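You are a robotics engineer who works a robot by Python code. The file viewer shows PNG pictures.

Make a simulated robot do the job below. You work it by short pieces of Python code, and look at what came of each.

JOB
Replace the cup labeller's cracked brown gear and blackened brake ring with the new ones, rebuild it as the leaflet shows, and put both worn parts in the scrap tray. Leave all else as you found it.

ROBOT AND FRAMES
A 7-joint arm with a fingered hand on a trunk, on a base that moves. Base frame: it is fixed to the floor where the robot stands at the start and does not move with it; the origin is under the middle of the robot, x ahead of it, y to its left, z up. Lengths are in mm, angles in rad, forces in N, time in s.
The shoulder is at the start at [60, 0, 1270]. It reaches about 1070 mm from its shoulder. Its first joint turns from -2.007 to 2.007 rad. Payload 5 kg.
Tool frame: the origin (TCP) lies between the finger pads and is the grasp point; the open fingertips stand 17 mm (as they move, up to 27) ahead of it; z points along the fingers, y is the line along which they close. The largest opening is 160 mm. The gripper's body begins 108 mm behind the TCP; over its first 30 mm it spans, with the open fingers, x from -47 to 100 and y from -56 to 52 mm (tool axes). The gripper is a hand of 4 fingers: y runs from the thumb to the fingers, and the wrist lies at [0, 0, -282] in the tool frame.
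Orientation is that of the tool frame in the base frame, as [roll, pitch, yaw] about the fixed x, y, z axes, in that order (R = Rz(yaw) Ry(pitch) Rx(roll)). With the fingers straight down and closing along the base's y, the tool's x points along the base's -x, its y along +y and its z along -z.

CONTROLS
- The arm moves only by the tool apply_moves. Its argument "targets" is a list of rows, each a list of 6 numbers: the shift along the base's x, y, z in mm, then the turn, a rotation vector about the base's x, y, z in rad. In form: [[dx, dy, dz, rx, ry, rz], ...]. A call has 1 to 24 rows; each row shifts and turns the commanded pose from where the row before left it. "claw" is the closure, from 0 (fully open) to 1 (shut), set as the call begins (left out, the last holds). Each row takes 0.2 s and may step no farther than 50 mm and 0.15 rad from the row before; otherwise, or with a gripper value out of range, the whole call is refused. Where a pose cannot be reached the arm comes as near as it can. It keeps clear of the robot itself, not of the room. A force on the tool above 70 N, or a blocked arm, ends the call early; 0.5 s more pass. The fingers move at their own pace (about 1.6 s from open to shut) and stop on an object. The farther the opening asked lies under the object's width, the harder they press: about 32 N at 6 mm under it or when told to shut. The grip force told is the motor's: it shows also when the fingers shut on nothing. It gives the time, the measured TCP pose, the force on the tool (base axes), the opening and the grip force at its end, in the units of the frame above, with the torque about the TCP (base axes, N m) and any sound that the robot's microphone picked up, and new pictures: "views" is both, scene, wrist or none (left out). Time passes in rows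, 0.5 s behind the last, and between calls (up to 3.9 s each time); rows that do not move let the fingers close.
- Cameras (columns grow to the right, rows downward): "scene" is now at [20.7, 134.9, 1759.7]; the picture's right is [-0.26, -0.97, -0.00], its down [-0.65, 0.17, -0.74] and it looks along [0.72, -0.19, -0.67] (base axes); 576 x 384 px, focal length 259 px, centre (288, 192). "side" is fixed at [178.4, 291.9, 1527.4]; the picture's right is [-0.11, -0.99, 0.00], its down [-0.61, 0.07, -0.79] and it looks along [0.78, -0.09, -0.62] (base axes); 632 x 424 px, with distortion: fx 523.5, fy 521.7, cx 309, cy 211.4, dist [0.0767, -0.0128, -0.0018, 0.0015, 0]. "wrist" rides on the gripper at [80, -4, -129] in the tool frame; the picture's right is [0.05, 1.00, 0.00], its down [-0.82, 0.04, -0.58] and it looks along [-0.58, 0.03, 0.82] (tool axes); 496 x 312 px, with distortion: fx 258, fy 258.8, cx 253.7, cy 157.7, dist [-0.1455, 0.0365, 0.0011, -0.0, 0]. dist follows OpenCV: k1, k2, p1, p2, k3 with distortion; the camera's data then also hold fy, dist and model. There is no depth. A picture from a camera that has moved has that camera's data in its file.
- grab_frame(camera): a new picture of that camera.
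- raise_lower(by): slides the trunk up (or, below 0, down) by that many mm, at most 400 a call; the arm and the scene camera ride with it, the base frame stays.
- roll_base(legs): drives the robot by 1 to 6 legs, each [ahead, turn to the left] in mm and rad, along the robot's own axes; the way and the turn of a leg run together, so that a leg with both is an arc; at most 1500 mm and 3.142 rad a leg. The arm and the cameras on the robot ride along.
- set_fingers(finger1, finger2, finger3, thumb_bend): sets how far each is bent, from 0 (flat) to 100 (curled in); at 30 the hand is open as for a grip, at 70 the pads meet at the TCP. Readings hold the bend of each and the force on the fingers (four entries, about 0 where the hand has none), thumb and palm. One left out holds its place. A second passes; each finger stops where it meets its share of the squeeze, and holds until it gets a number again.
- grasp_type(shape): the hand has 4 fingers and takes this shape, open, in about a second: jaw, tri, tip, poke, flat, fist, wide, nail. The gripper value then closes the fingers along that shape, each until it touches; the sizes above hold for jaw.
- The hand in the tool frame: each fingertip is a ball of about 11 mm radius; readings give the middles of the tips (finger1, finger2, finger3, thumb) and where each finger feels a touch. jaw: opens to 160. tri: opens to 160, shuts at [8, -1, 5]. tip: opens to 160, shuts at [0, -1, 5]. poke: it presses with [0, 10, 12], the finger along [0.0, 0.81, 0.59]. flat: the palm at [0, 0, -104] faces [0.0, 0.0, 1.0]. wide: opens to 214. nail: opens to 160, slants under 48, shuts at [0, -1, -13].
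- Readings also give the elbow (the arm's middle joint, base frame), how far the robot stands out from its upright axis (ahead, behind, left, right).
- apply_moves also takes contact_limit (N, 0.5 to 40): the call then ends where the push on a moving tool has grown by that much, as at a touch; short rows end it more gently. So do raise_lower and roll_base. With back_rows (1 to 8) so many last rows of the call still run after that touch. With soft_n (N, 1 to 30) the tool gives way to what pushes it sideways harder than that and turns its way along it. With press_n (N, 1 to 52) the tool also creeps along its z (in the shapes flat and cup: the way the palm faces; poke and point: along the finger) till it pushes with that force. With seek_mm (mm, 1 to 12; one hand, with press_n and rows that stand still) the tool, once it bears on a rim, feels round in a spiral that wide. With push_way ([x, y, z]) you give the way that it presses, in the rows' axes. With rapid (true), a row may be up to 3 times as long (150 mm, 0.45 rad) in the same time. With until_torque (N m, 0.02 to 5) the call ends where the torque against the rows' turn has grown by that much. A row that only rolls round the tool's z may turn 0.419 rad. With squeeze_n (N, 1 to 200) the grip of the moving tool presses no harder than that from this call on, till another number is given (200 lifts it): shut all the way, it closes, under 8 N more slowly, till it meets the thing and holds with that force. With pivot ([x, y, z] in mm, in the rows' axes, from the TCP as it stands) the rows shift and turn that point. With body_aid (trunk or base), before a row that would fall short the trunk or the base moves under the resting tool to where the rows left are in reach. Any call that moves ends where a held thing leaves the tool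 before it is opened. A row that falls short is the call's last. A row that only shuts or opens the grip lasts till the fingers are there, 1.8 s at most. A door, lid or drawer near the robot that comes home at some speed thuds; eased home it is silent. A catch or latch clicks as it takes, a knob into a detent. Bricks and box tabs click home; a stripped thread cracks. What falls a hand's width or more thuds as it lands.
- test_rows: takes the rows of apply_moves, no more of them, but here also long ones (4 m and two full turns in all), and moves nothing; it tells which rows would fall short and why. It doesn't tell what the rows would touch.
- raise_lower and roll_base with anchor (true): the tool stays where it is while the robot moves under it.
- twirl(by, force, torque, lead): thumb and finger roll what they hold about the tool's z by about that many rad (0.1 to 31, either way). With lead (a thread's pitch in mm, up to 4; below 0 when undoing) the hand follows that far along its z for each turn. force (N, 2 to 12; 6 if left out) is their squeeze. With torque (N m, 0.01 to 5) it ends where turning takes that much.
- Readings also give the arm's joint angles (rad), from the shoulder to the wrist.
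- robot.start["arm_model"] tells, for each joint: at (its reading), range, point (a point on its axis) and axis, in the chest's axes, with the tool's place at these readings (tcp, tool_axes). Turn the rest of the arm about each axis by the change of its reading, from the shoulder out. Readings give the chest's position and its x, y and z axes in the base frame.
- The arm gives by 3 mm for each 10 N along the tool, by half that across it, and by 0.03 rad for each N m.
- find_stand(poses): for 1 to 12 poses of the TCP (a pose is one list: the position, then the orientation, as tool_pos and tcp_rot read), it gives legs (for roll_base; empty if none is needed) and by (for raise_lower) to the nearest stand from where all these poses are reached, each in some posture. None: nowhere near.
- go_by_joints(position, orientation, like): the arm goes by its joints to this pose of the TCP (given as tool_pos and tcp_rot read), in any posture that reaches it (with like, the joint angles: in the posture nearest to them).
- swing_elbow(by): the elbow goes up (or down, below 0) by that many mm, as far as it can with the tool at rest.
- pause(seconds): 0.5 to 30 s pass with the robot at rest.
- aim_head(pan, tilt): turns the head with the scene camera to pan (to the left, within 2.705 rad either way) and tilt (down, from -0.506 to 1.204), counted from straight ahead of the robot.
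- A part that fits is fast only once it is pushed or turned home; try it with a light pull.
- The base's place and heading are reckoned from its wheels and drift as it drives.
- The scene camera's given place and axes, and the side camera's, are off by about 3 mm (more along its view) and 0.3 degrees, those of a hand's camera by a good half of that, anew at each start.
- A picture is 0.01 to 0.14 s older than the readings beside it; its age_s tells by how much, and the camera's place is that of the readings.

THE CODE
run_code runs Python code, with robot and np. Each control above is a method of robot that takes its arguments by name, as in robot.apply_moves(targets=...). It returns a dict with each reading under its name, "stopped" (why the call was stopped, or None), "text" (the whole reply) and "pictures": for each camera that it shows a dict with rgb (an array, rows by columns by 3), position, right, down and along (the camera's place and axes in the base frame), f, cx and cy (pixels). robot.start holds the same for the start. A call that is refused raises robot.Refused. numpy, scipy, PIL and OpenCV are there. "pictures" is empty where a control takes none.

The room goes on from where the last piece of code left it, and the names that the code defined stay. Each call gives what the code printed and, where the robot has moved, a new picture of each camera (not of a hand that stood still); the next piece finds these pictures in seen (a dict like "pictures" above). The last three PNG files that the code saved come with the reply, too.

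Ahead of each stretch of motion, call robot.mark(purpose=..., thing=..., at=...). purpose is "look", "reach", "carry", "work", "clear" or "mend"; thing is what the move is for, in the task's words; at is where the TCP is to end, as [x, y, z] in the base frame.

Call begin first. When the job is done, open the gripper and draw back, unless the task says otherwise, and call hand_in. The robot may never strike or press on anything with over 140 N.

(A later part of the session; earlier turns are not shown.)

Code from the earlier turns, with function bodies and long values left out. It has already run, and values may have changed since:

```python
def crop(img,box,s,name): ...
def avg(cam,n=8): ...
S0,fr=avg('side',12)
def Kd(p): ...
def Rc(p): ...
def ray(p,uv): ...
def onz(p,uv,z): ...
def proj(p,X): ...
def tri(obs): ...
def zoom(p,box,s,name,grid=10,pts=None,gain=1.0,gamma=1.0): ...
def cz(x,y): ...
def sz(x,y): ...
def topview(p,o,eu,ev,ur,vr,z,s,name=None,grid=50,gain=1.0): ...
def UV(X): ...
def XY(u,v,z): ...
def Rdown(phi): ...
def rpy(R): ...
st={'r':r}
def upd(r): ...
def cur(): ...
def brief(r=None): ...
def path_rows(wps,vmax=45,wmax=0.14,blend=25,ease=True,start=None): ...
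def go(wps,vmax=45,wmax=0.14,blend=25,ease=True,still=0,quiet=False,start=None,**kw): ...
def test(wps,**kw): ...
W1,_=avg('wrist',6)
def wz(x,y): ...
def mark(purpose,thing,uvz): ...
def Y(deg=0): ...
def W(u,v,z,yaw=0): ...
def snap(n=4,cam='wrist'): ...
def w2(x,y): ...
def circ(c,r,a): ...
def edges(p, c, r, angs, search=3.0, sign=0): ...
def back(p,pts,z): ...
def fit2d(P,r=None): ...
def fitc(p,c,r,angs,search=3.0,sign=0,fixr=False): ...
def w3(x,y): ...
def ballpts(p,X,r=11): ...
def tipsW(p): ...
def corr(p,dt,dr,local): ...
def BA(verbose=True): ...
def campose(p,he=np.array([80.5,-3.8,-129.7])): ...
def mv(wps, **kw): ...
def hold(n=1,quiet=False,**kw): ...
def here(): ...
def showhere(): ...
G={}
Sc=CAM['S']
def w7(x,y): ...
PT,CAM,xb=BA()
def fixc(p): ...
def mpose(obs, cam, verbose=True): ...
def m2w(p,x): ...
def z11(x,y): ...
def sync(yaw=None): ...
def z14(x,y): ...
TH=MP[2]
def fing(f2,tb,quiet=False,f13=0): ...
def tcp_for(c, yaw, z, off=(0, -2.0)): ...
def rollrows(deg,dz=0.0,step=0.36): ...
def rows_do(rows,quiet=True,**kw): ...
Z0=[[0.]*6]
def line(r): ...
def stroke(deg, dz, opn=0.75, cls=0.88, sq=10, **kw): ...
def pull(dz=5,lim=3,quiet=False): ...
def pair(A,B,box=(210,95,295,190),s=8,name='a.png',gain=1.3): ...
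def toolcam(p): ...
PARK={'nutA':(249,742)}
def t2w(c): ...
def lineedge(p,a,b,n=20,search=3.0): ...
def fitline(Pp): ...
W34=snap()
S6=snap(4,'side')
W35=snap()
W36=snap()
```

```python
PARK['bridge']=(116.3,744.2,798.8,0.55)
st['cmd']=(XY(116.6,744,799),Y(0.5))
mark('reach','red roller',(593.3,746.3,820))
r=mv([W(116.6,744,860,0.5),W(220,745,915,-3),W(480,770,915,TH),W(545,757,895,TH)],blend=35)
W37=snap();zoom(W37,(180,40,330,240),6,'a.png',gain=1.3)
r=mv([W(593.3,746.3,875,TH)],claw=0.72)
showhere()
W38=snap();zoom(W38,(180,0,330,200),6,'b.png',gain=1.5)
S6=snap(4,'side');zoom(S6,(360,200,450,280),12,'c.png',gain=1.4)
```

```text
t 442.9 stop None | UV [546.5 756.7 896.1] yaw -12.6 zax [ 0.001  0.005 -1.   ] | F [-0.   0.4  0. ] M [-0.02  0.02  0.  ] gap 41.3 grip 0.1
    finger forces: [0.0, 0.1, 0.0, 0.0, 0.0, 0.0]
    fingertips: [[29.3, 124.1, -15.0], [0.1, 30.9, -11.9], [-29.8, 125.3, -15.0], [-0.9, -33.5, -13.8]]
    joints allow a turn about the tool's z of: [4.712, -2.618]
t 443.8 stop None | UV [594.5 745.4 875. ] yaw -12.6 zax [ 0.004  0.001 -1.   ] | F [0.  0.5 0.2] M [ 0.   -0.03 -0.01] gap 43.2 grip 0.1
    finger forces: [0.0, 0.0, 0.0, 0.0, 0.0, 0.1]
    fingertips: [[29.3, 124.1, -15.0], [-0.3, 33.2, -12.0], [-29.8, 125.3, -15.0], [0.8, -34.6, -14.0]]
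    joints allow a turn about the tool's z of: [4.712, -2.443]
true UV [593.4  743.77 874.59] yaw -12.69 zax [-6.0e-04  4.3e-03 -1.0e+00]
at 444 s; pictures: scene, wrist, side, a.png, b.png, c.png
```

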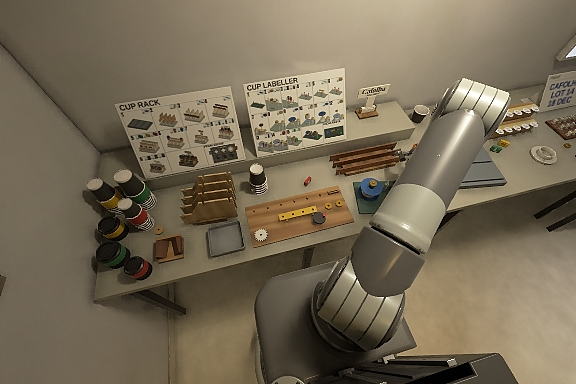

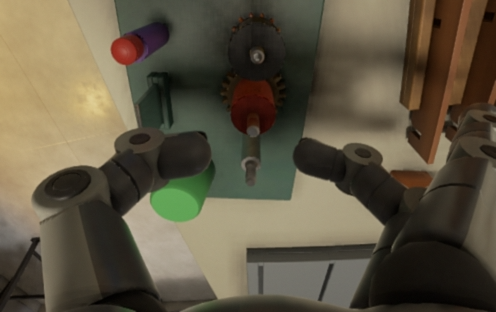

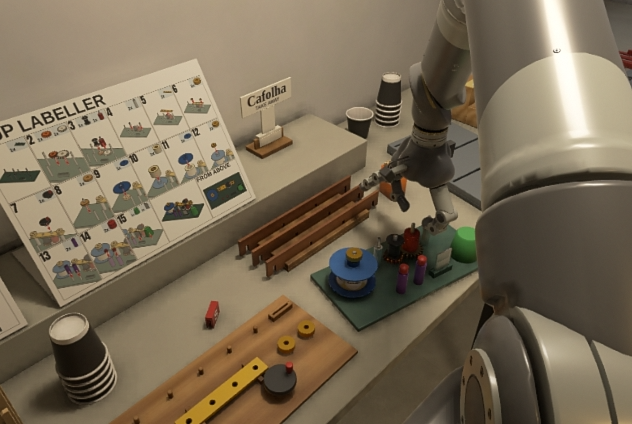

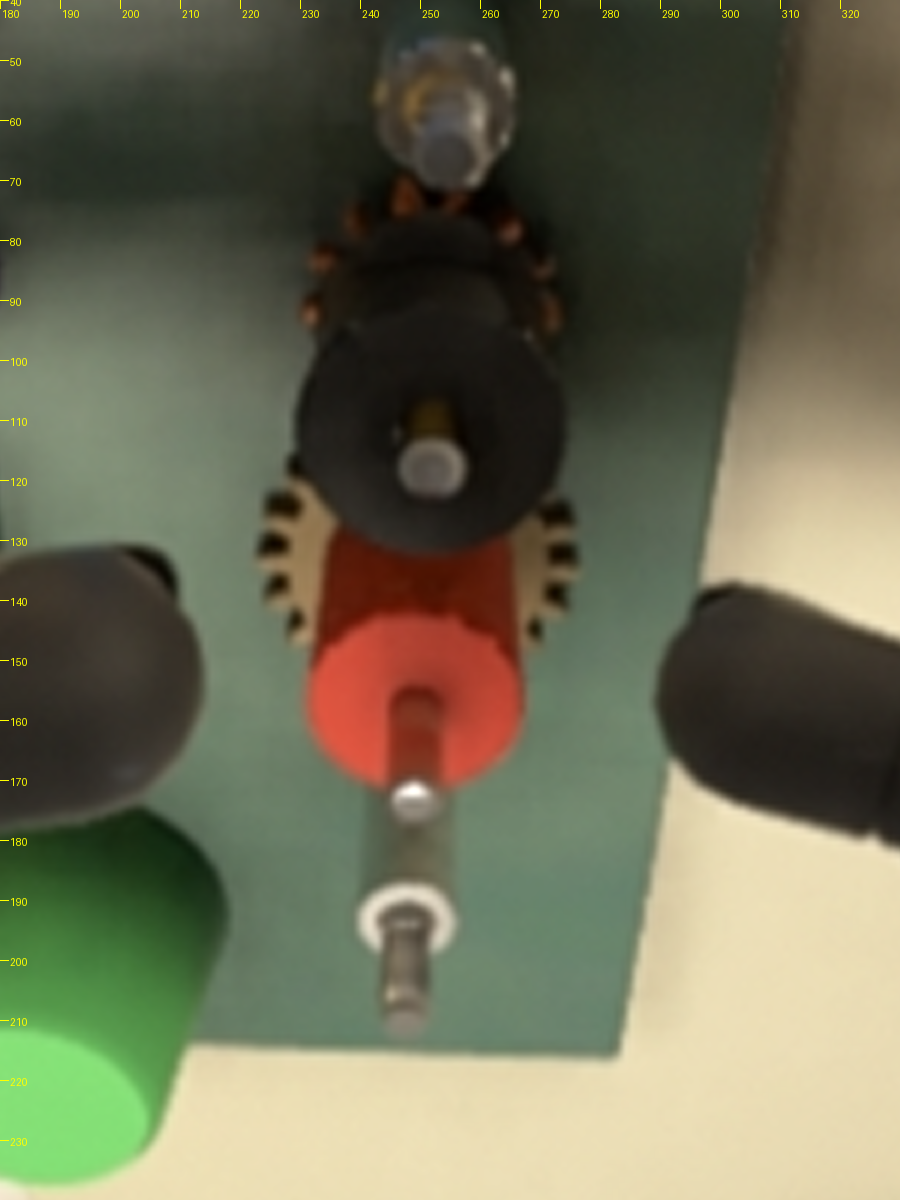

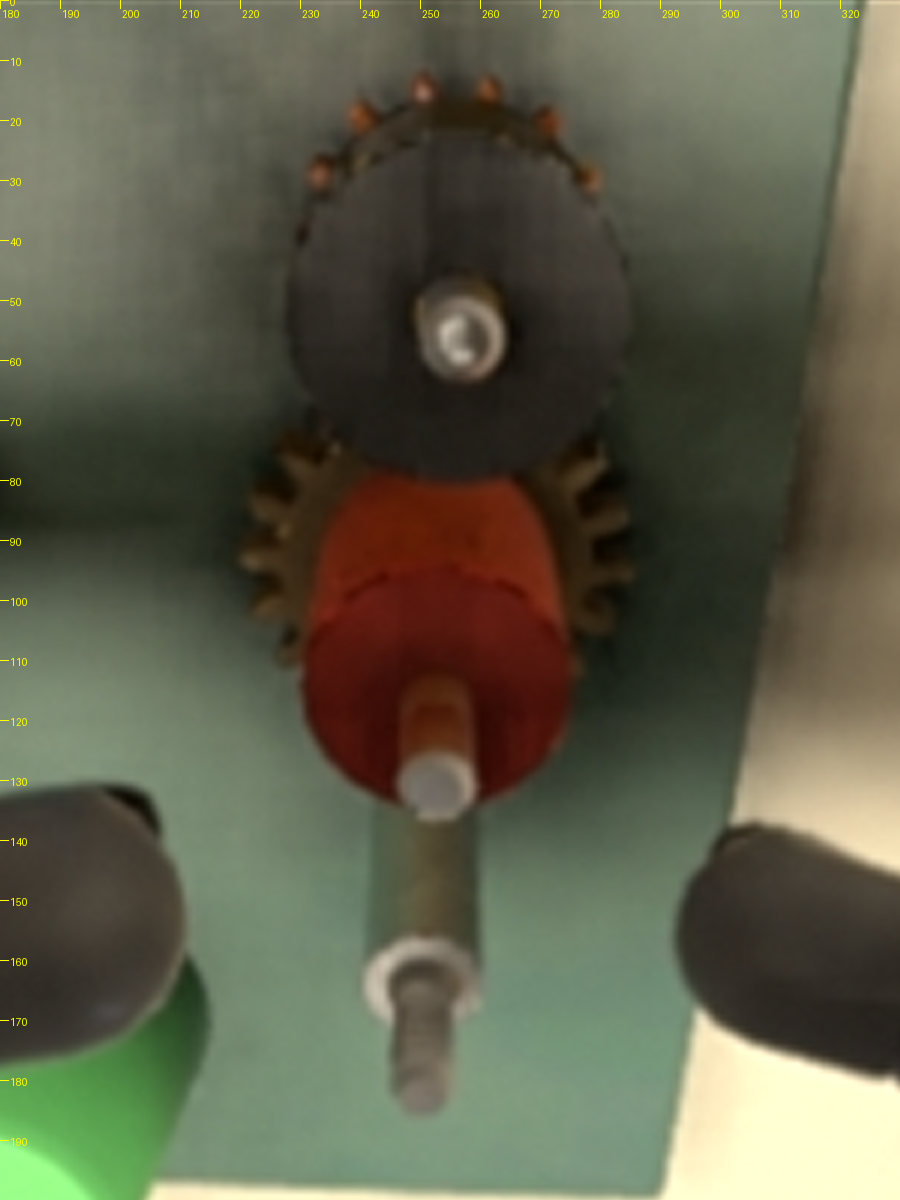

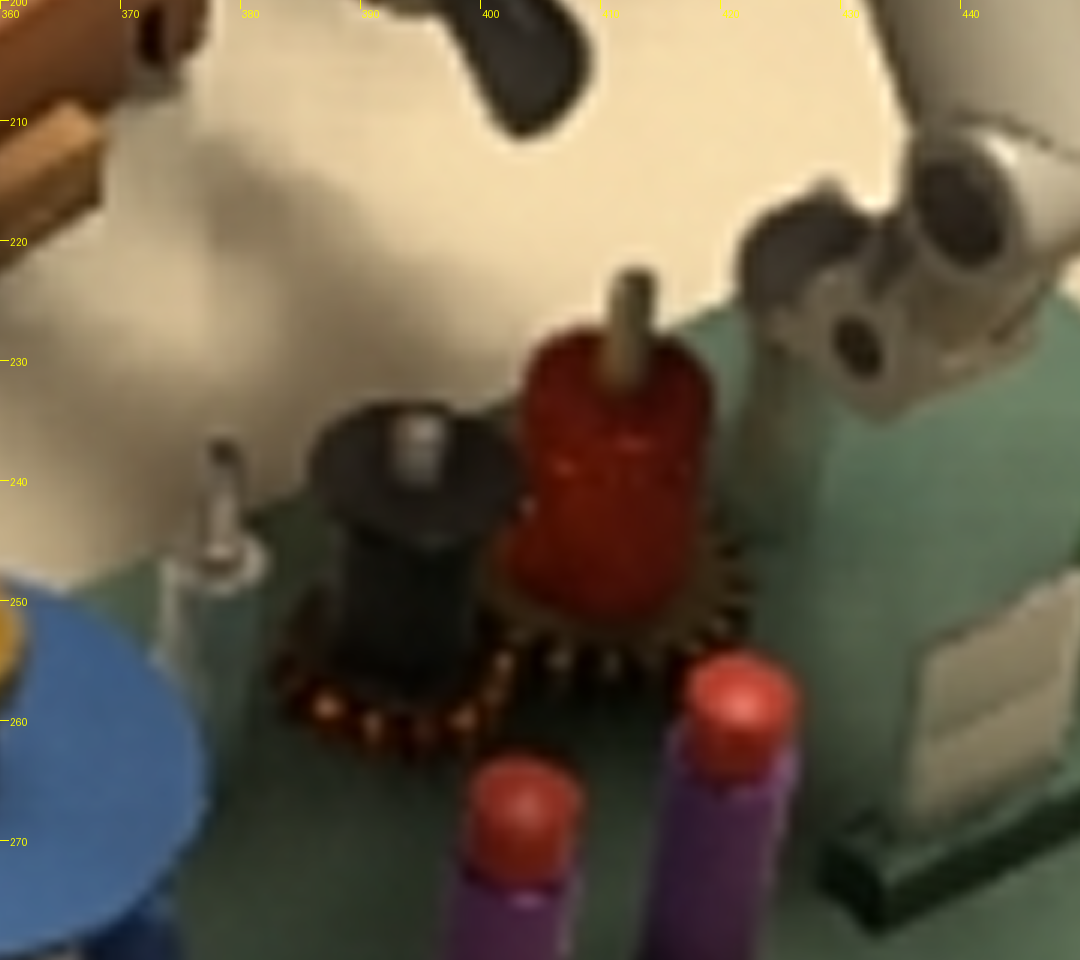

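```python
def tfit(Wv,uv,zt,r0,angs,search=2.5,fixr=False):
    q=toolcam(Wv);c,r_,res,e=fitc(q,UV(onz(q,uv,zt)),r0,angs,search,fixr=fixr);return c,r_,res
full=np.arange(0,360,6)
for z in (838,841,844):
    print(z,'red38',[np.round(a,2) for a in tfit(W38,(253,114.5),z-874.8,15,np.r_[np.arange(30,130,5),np.arange(230,330,5)])],'red37',[np.round(a,2) for a in tfit(W37,(249,157),z-895.8,15,np.r_[np.arange(30,130,5),np.arange(230,330,5)])])
    print(z,'blk38',[np.round(a,2) for a in tfit(W38,(256.5,51.5),z-874.8,17.6,np.r_[np.arange(-110,111,5)])],'blk37',[np.round(a,2) for a in tfit(W37,(251.8,112),z-895.8,17.6,np.r_[np.arange(-110,111,5)])])
q=toolcam(W38)
print(back(q,[(220,92.5),(285.3,95),(221.8,82.5),(284.3,85),(222,102),(282,104.5)],796.6-874.8).round(1))
print(back(q,[(233.3,28.7),(240,19.3),(250.5,14.7),(261.3,15),(271.3,20.3),(278.3,29.5)],796.6-874.8).round(1))
```

```text
838 red38 [array([  0.18,  -1.08, -36.8 ]), np.float64(15.88), np.float64(0.08)] red37 [array([ 51.57,  -1.77, -57.8 ]), np.float64(16.18), np.float64(0.16)]
838 blk38 [array([-42.78,  -0.93, -36.8 ]), np.float64(18.06), np.float64(0.2)] blk37 [array([  8.38,  -1.64, -57.8 ]), np.float64(17.98), np.float64(0.24)]
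841 red38 [array([ -1.27,  -1.13, -33.8 ]), np.float64(15.59), np.float64(0.08)] red37 [array([ 49.44,  -1.81, -54.8 ]), np.float64(15.93), np.float64(0.17)]
841 blk38 [array([-43.53,  -1.01, -33.8 ]), np.float64(17.78), np.float64(0.21)] blk37 [array([  6.97,  -1.68, -54.8 ]), np.float64(17.69), np.float64(0.24)]
844 red38 [array([ -2.72,  -1.19, -30.8 ]), np.float64(15.3), np.float64(0.08)] red37 [array([ 47.35,  -1.85, -51.8 ]), np.float64(15.67), np.float64(0.17)]
844 blk38 [array([-44.13,  -1.05, -30.8 ]), np.float64(17.41), np.float64(0.21)] blk37 [array([  5.55,  -1.72, -51.8 ]), np.float64(17.4), np.float64(0.24)]
[[  0.5 -28.9 -78.2]
 [ -0.1  26.5 -78.2]
 [ -8.4 -27.3 -78.2]
 [ -8.8  24.7 -78.2]
 [  9.1 -27.3 -78.2]
 [  8.7  24.7 -78.2]]
[[-51.  -18.3 -78.2]
 [-57.9 -13.5 -78.2]
 [-61.5  -5.9 -78.2]
 [-61.7   2.1 -78.2]
 [-58.4   9.7 -78.2]
 [-52.2  15.5 -78.2]]
at 444 s; pictures: none, as the robot has not moved
```

```python
r=mv([W(592.3,746.8,817,TH)],vmax=20)
showhere()
r=rows_do(Z0*2,claw=0.87,squeeze_n=12);line(r)
W39=snap();G['red']=dict(cmd=UV(st['cmd'][0]),W=W39,touch=r.get('touch'))
zoom(W39,(180,70,330,230),6,'a.png',gain=1.6)
```

```text
t 445.0 stop None | UV [593.3 748.  817.5] yaw -12.6 zax [ 0.004  0.001 -1.   ] | F [ 0.3 -1.2 -0.2] M [-0.01 -0.01  0.02] gap 43.2 grip 0.1
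    finger forces: [0.1, 0.0, 0.0, 0.0, 0.0, 0.1]
    fingertips: [[29.3, 124.1, -15.0], [-0.3, 33.2, -12.0], [-29.8, 125.3, -15.0], [0.8, -34.6, -14.0]]
    joints allow a turn about the tool's z of: [4.712, -2.443]
true UV [592.46 747.21 815.79] yaw -12.71 zax [ 6.0e-04  4.6e-03 -1.0e+00]
  t 446.5 UV [593.3 748.1 817.6] F [0.2 1.1 0.5] Mz -0.01 gap 26.6 touch [None, [-1.2, 14.9, -11.7], None, [-0.3, -17.2, -14.2]] []
at 446 s; pictures: scene, wrist, side, a.png
```

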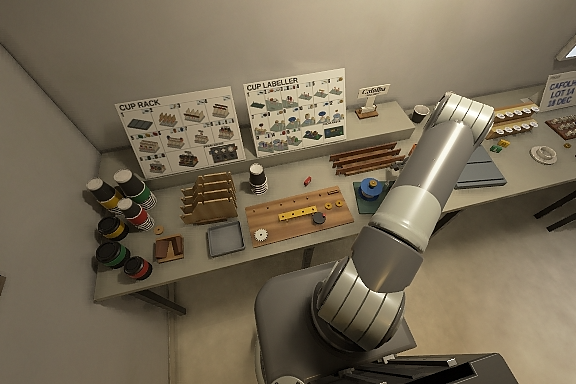

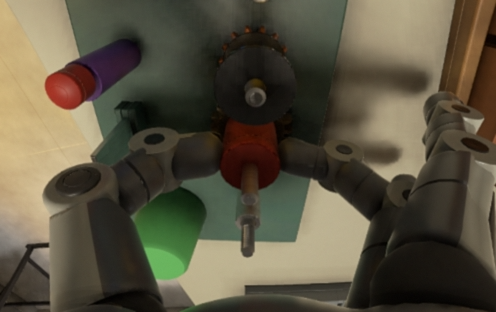

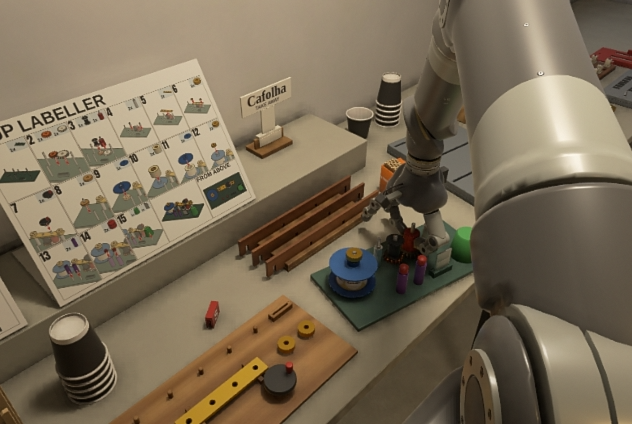

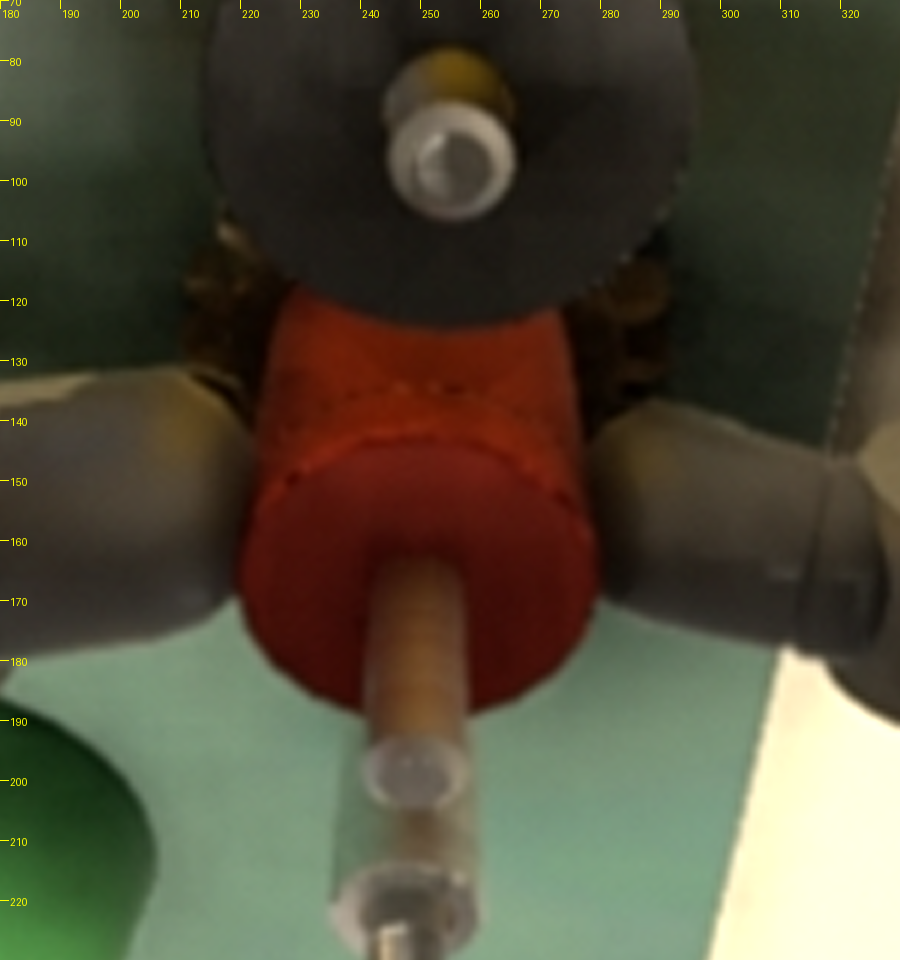

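```python
mark('work','red roller',(592.3,746.8,862))
r=mv([W(592.3,746.8,862,TH)],vmax=4.5,contact_limit=10,ease=False)
showhere()
W40=snap();zoom(W40,(180,40,330,230),5,'a.png',gain=1.6)
S6=snap(4,'side');zoom(S6,(360,200,450,280),12,'c.png',gain=1.6)
```

```text
t 449.0 stop None | UV [592.7 746.6 862.5] yaw -12.6 zax [ 0.004  0.001 -1.   ] | F [ 0.3 -0.1 -0.6] M [ 0.02 -0.01 -0.02] gap 26.0 grip 12.0
    finger forces: [0.1, 9.6, 0.0, 0.1, 9.6, 0.0]
    fingertips: [[29.8, 95.2, 3.7], [0.0, 23.1, -11.6], [-30.2, 94.0, 4.1], [0.3, -26.3, -13.8]]
    touch: [-, [-1.2, 15.3, -12.2], -, [-1.4, -16.3, -14.1]]
    joints allow a turn about the tool's z of: [4.712, -2.443]
true UV [591.79 746.53 859.99] yaw -12.65 zax [-8.0e-04  3.5e-03 -1.0e+00]
at 449 s; pictures: scene, wrist, side, a.png, c.png
```

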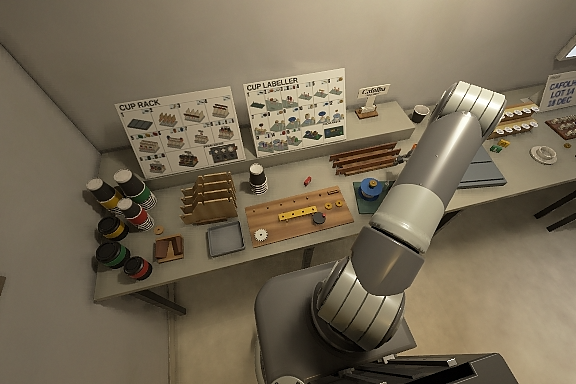

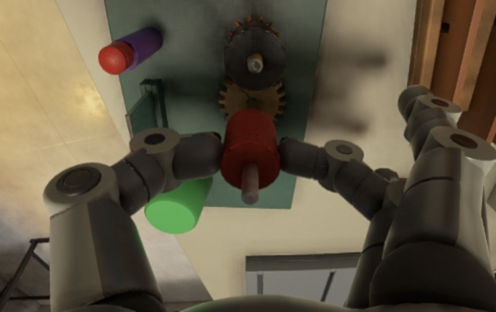

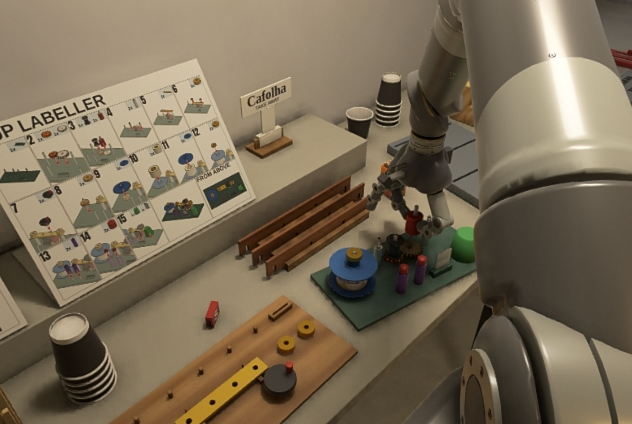

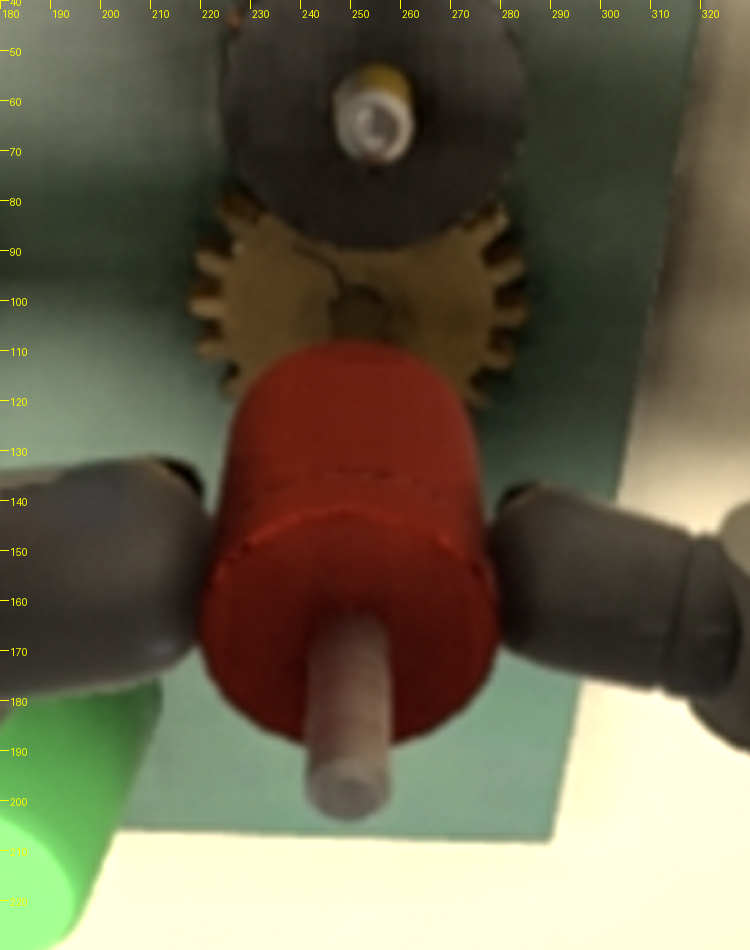

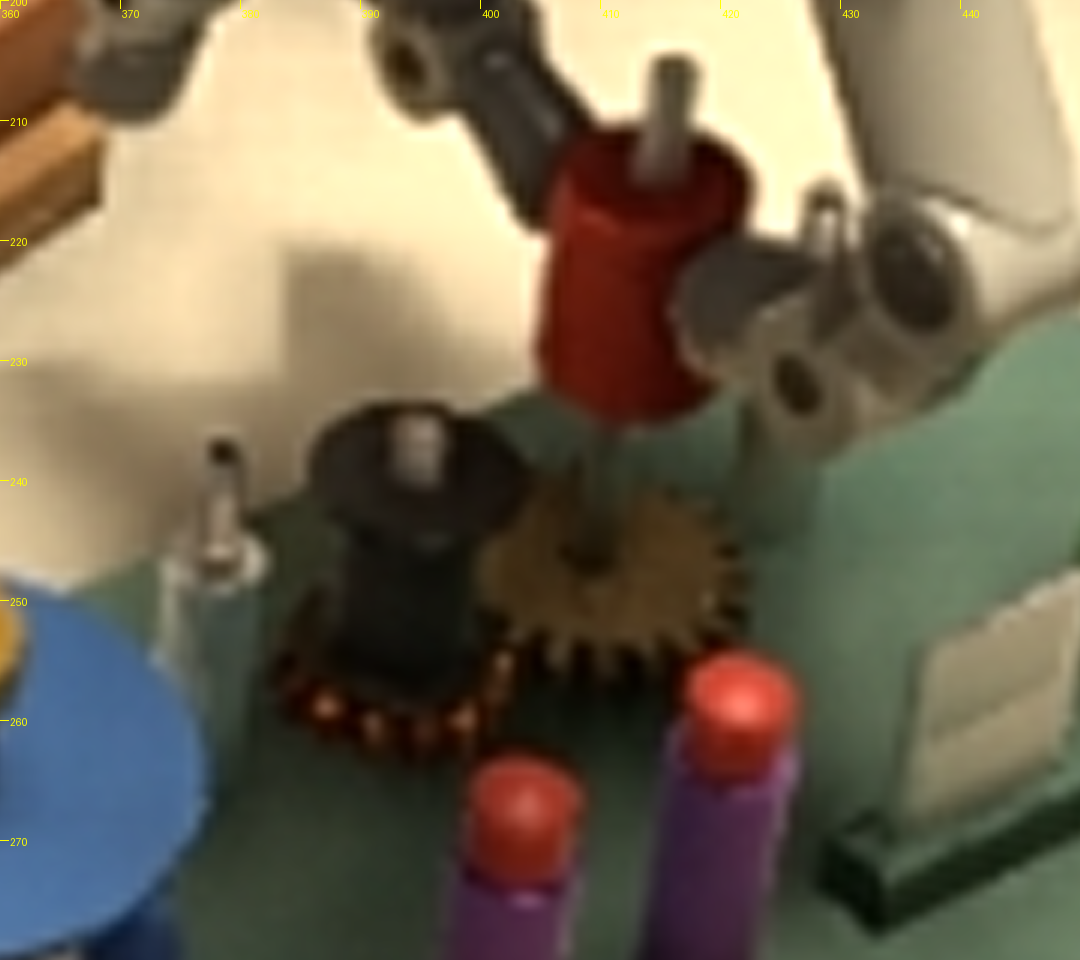

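```python
mark('carry','red roller',(298,685,807))
r=mv([W(592.3,746.8,912,TH),W(540,740,920,TH),W(330,690,910,0),W(298,685,865,0),W(298,685,818,0)],blend=30,vmax=42,quiet=True)
r=mv([W(298,685,800,0)],vmax=2.5,contact_limit=3,ease=False)
pz=showhere()
W41=snap();zoom(W41,(150,20,420,260),4,'a.png',gain=1.3)
```

```text
t 453.9 stop stopped in row 8: the force on the tool changed by as much as was asked; the commanded pose now lies on the row's line, as far along as the tool got | UV [298.2 684.3 803. ] yaw 0.1 zax [-0.     0.001 -1.   ] | F [-1.   1.2  0.2] M [ 0.03  0.   -0.01] gap 26.3 grip 12.0
    finger forces: [0.0, 9.8, 0.0, 0.0, 10.0, 0.0]
    fingertips: [[29.8, 95.2, 3.7], [0.0, 23.1, -11.6], [-30.2, 94.0, 4.1], [0.3, -26.3, -13.8]]
    touch: [-, [-0.5, 14.5, -11.8], -, [-1.4, -17.2, -12.7]]
    joints allow a turn about the tool's z of: [4.887, -3.491]
    stopped in row 8: the force on the tool changed by as much as was asked; the commanded pose now lies on the row's line, as far along as the tool got
true UV [297.92 684.17 803.99] yaw -0.13 zax [-2.6e-03  1.0e-04 -1.0e+00]
at 454 s; pictures: scene, wrist, side, a.png
```

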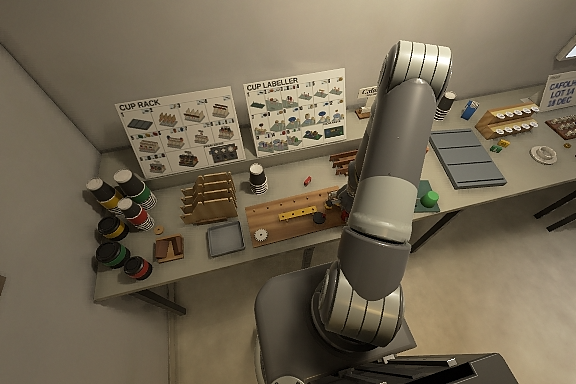

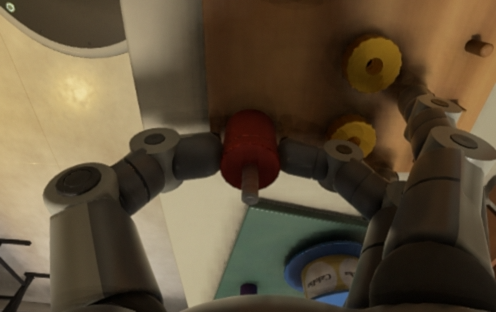

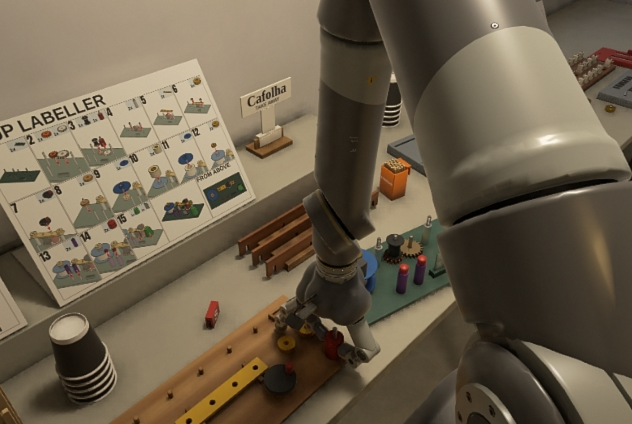

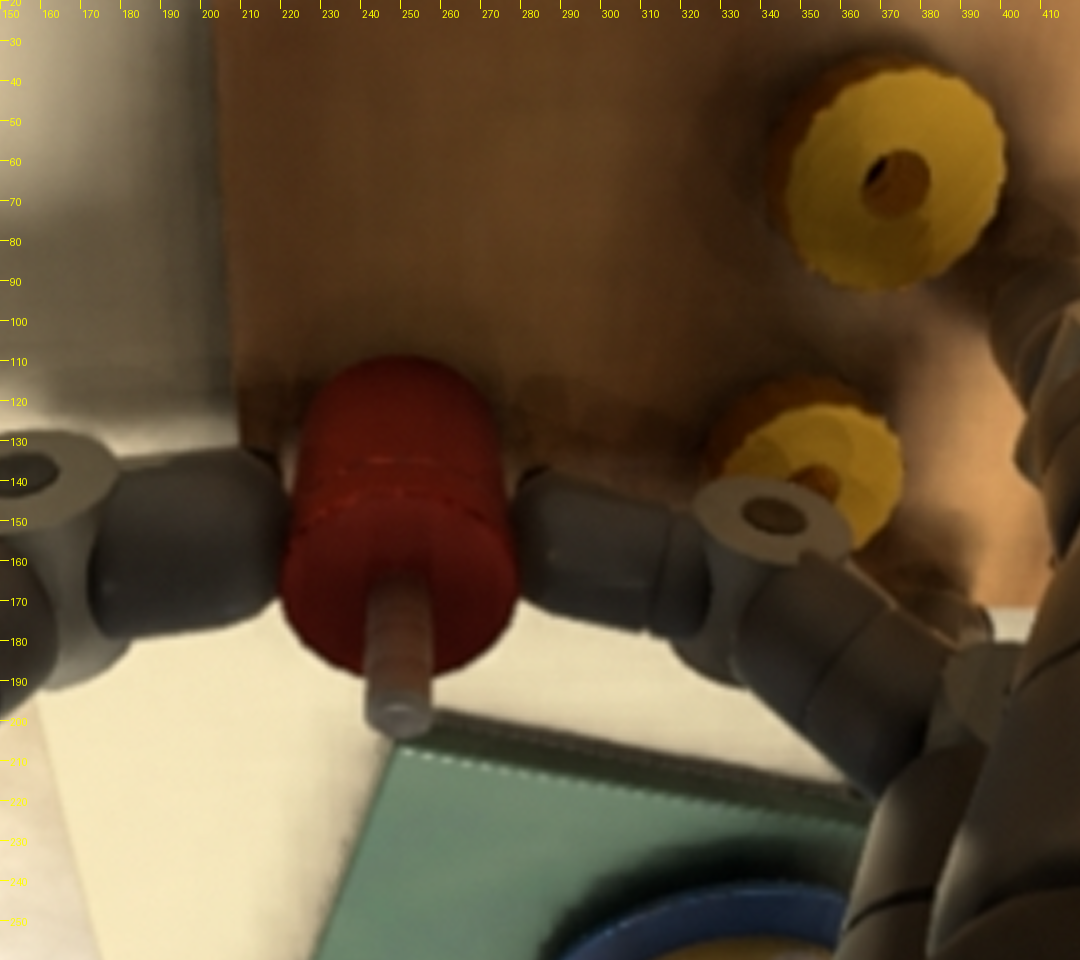

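```python
for z in (19,21,23):
    print([np.round(a,2) for a in tfit(W41,(249.5,166),z,16,np.r_[np.arange(-60,61,5),np.arange(140,221,5)])])
for z in (-12,-14,-16,-18,-20):
    q=toolcam(W41);c,r_,res,e=fitc(q,np.array([1.5,-2.5,z]),16,np.arange(115,246,5),3,fixr=True);print(c.round(2),round(res,2))
```

```text
[array([ 4.42, -2.38, 19.  ]), np.float64(16.32), np.float64(0.14)]
[array([ 2.89, -2.42, 21.  ]), np.float64(16.03), np.float64(0.13)]
[array([ 1.36, -2.45, 23.  ]), np.float64(15.73), np.float64(0.13)]
[  0.26  -2.71 -12.  ] 0.07
[  1.12  -2.66 -14.  ] 0.07
[  1.99  -2.64 -16.  ] 0.07
[  2.84  -2.61 -18.  ] 0.07
[  3.73  -2.61 -20.  ] 0.06
at 454 s; pictures: none, as the robot has not moved
```

```python
PARK['red']=(298,684.3,803.5,0)
mark('clear','red roller',(298,684.5,870))
r=hold(1,claw=0.72,quiet=True)
W42=snap();zoom(W42,(170,80,330,230),5,'a.png',gain=1.5)
st['cmd']=(XY(298,684.6,803.5),Y(0))
mark('reach','black roller',(550.7,756.2,820))
r=mv([W(298,684.6,880,0),W(360,700,915,-4),W(520,760,915,TH),W(550.7,756.2,870,TH)],blend=30)
showhere()
W43=snap();zoom(W43,(180,20,330,220),6,'b.png',gain=1.6)
S6=snap(4,'side');zoom(S6,(360,200,450,280),12,'c.png',gain=1.6)
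```

```text
t 457.9 stop None | UV [551.  755.3 871.1] yaw -12.7 zax [-0.001  0.005 -1.   ] | F [ 0.2 -1.2  0.6] M [ 0.02  0.03 -0.03] gap 46.3 grip 0.0
    finger forces: [0.1, 0.0, 0.1, 0.0, 0.1, 0.2]
    fingertips: [[30.0, 123.5, -14.6], [-0.2, 33.4, -10.8], [-30.0, 124.1, -14.6], [0.4, -34.9, -14.0]]
    joints allow a turn about the tool's z of: [4.712, -2.618]
true UV [551.15 756.09 869.58] yaw -12.85 zax [-0.0023  0.0025 -1.    ]
at 458 s; pictures: scene, wrist, side, a.png, b.png, c.png
```

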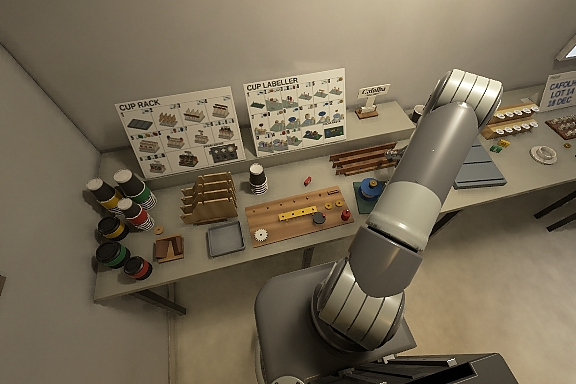

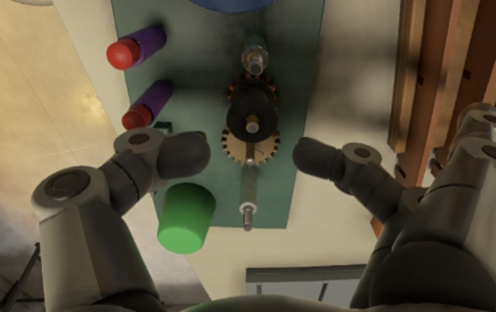

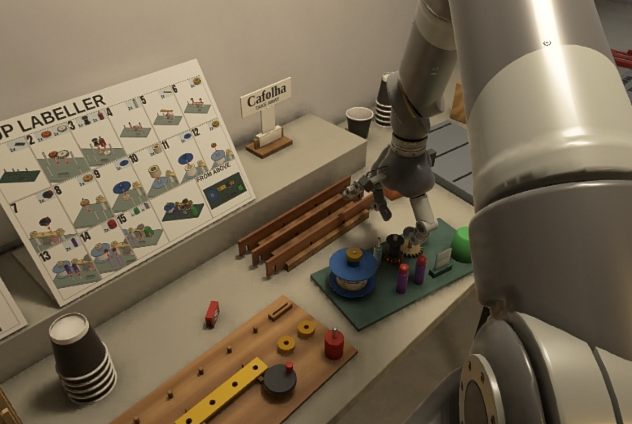

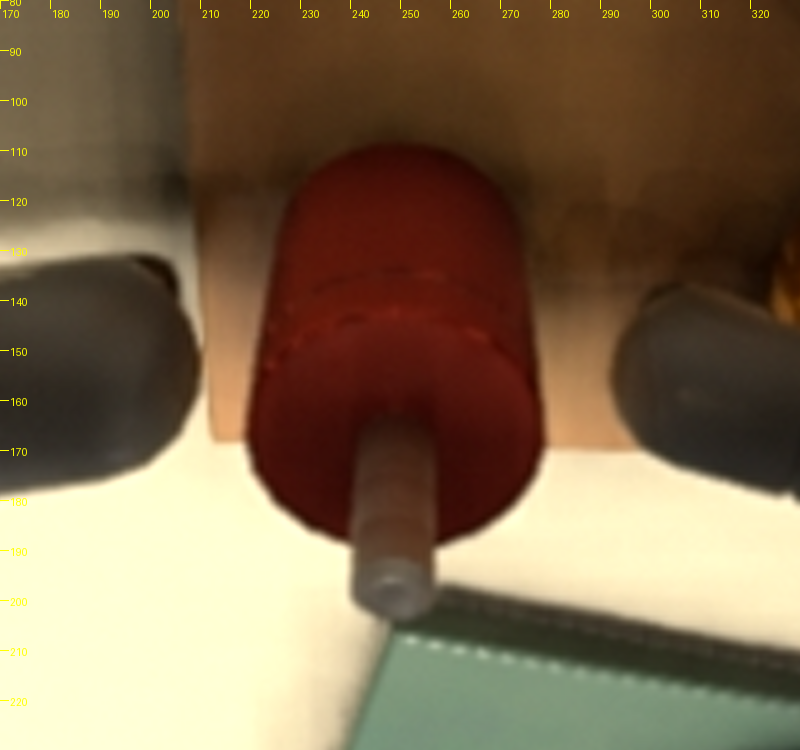

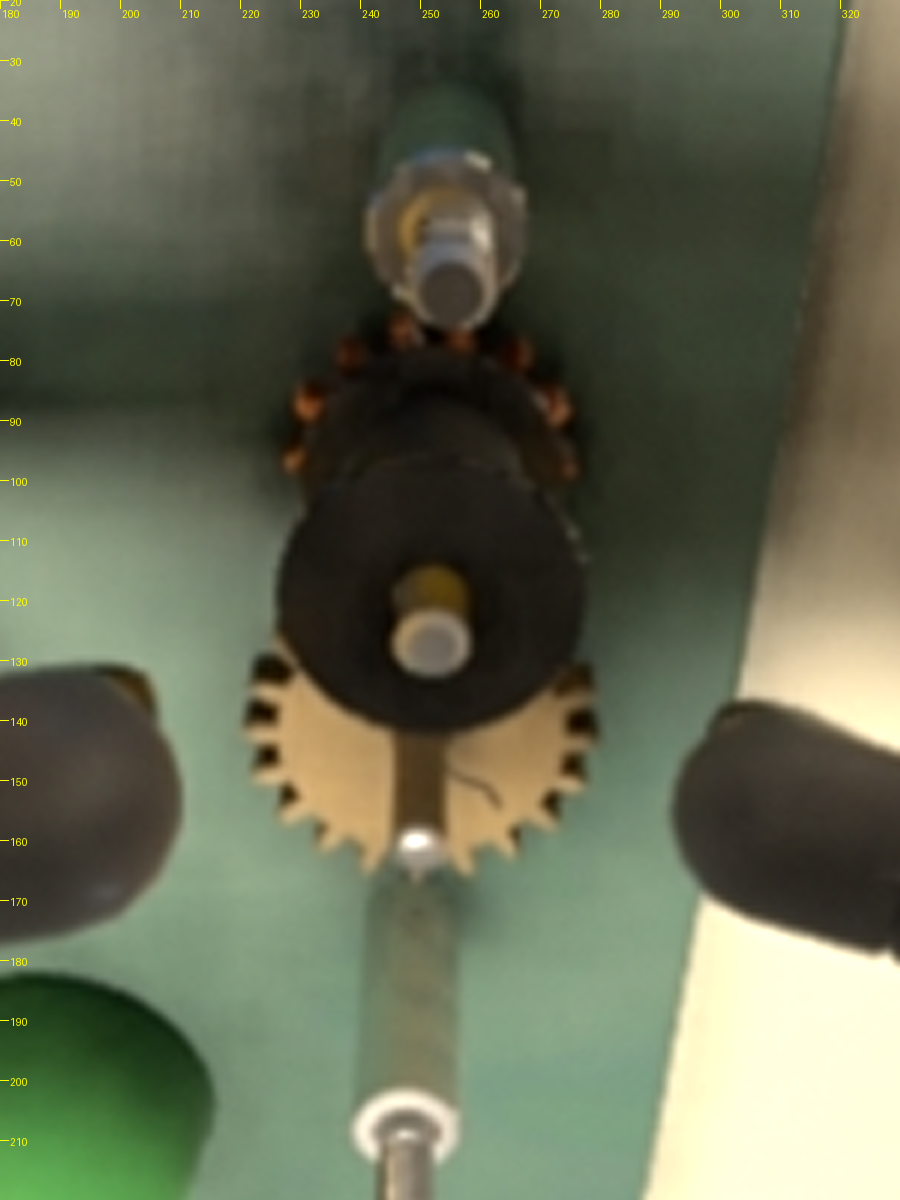

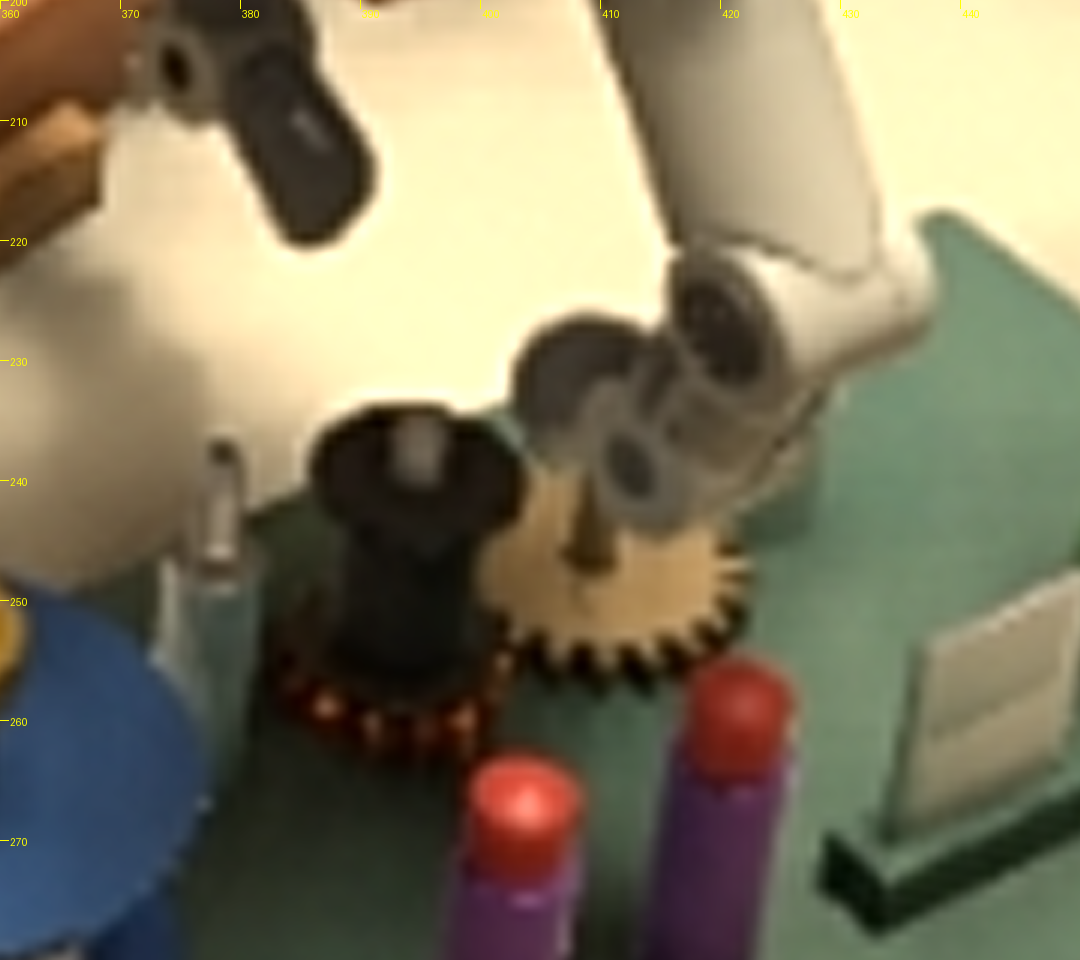

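```python
zoom(W43,(360,0,496,260),4,'a.png',gain=1.3)
zoom(W1,(320,0,470,220),5,'b.png',gain=1.2)
zoom(S0,(230,165,390,290),8,'c.png',gain=1.2)
q=toolcam(W43)
for z in (826,830,834,838): print(z,UV(onz(q,(249.3,161.3),z-870.2)).round(1))
print([np.round(a,2) for a in tfit(W43,(251.8,119.5),838.5-870.2,18,np.r_[np.arange(-110,111,5)])])
```

```text
826 [ 46.1  -1.7 -44.2]
830 [ 43.2  -1.7 -40.2]
834 [ 40.3  -1.8 -36.2]
838 [ 37.4  -1.8 -32.2]
[array([  1.77,  -1.6 , -31.7 ]), np.float64(17.88), np.float64(0.07)]
at 458 s; pictures: a.png, b.png, c.png
```

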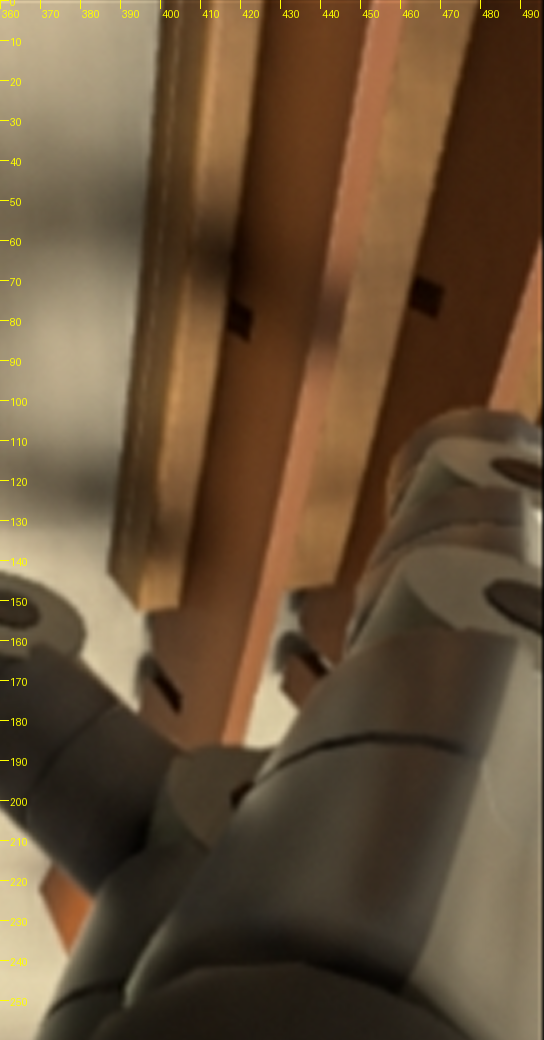

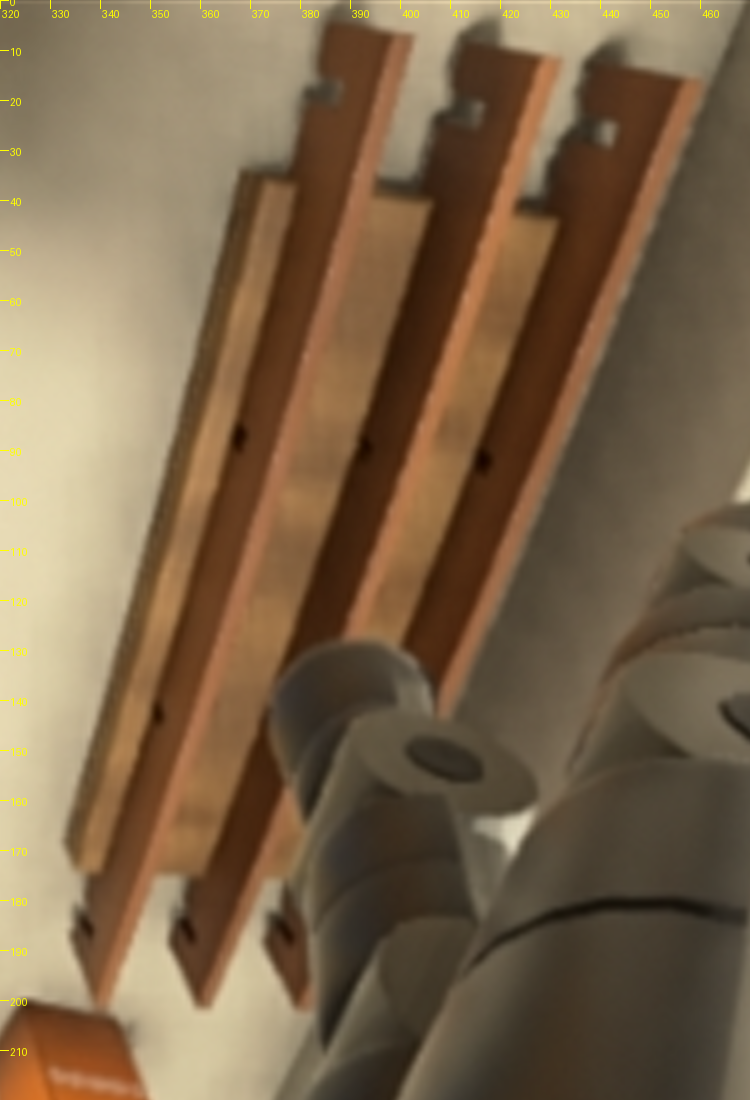

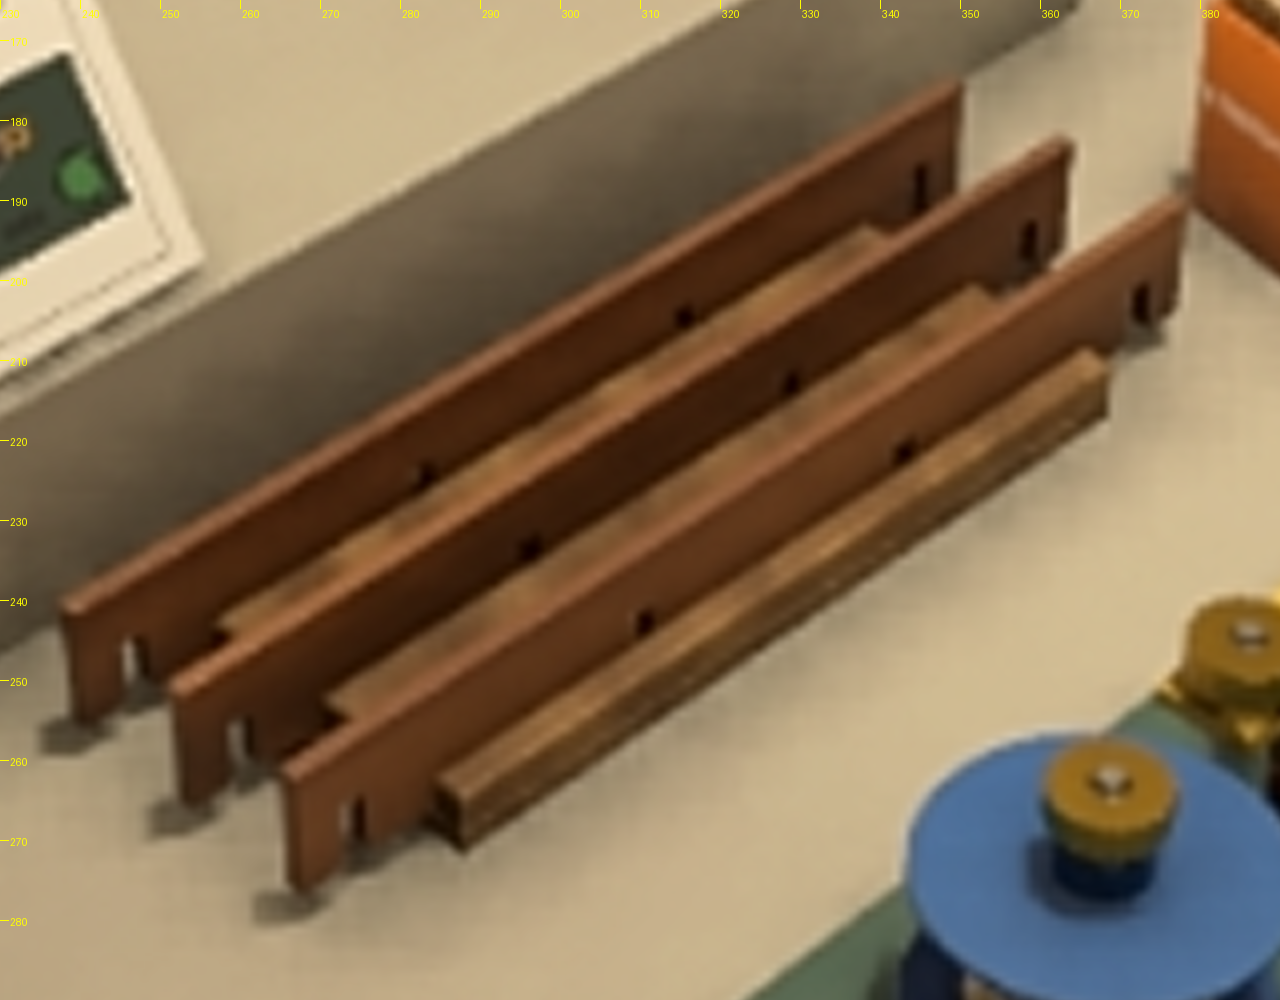

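```python
def a1(x,y): return (320+x/5,y/5)
def a2(x,y): return (230+x/8,165+y/8)
for k,u1,u2 in (('slat top L',a1(394,33),a2(290,775)),('slat top R',a1(96,1005),a2(1187,198)),('foot top L',a1(256,181),a2(460,797)),('foot top R',a1(82,872),a2(1108,367)),('foot bot L',a1(240,171),a2(464,851)),('foot bot R',a1(64,842),a2(1108,413))):
    X,res=tri([(CAM['W1'],u1),(CAM['S'],u2)]);print(k,UV(X).round(1),res)
```

```text
slat top L [337.9 894.2 826. ] [array([ 0.87, -0.21]), array([0.46, 0.28])]
slat top R [670.5 892.7 828.1] [array([-0.15,  0.3 ]), array([-0.24,  0.16])]
foot top L [380.7 880.4 798.7] [array([ 1.25, -0.42]), array([0.81, 0.35])]
foot top R [637.9 889.8 787.3] [array([-0.03,  0.03]), array([-0.04,  0.01])]
foot bot L [381.6 882.4 778.6] [array([ 0.27, -0.09]), array([0.18, 0.08])]
foot bot R [630.  882.6 779. ] [array([-0.08,  0.09]), array([-0.1 ,  0.03])]
at 458 s; pictures: none, as the robot has not moved
```

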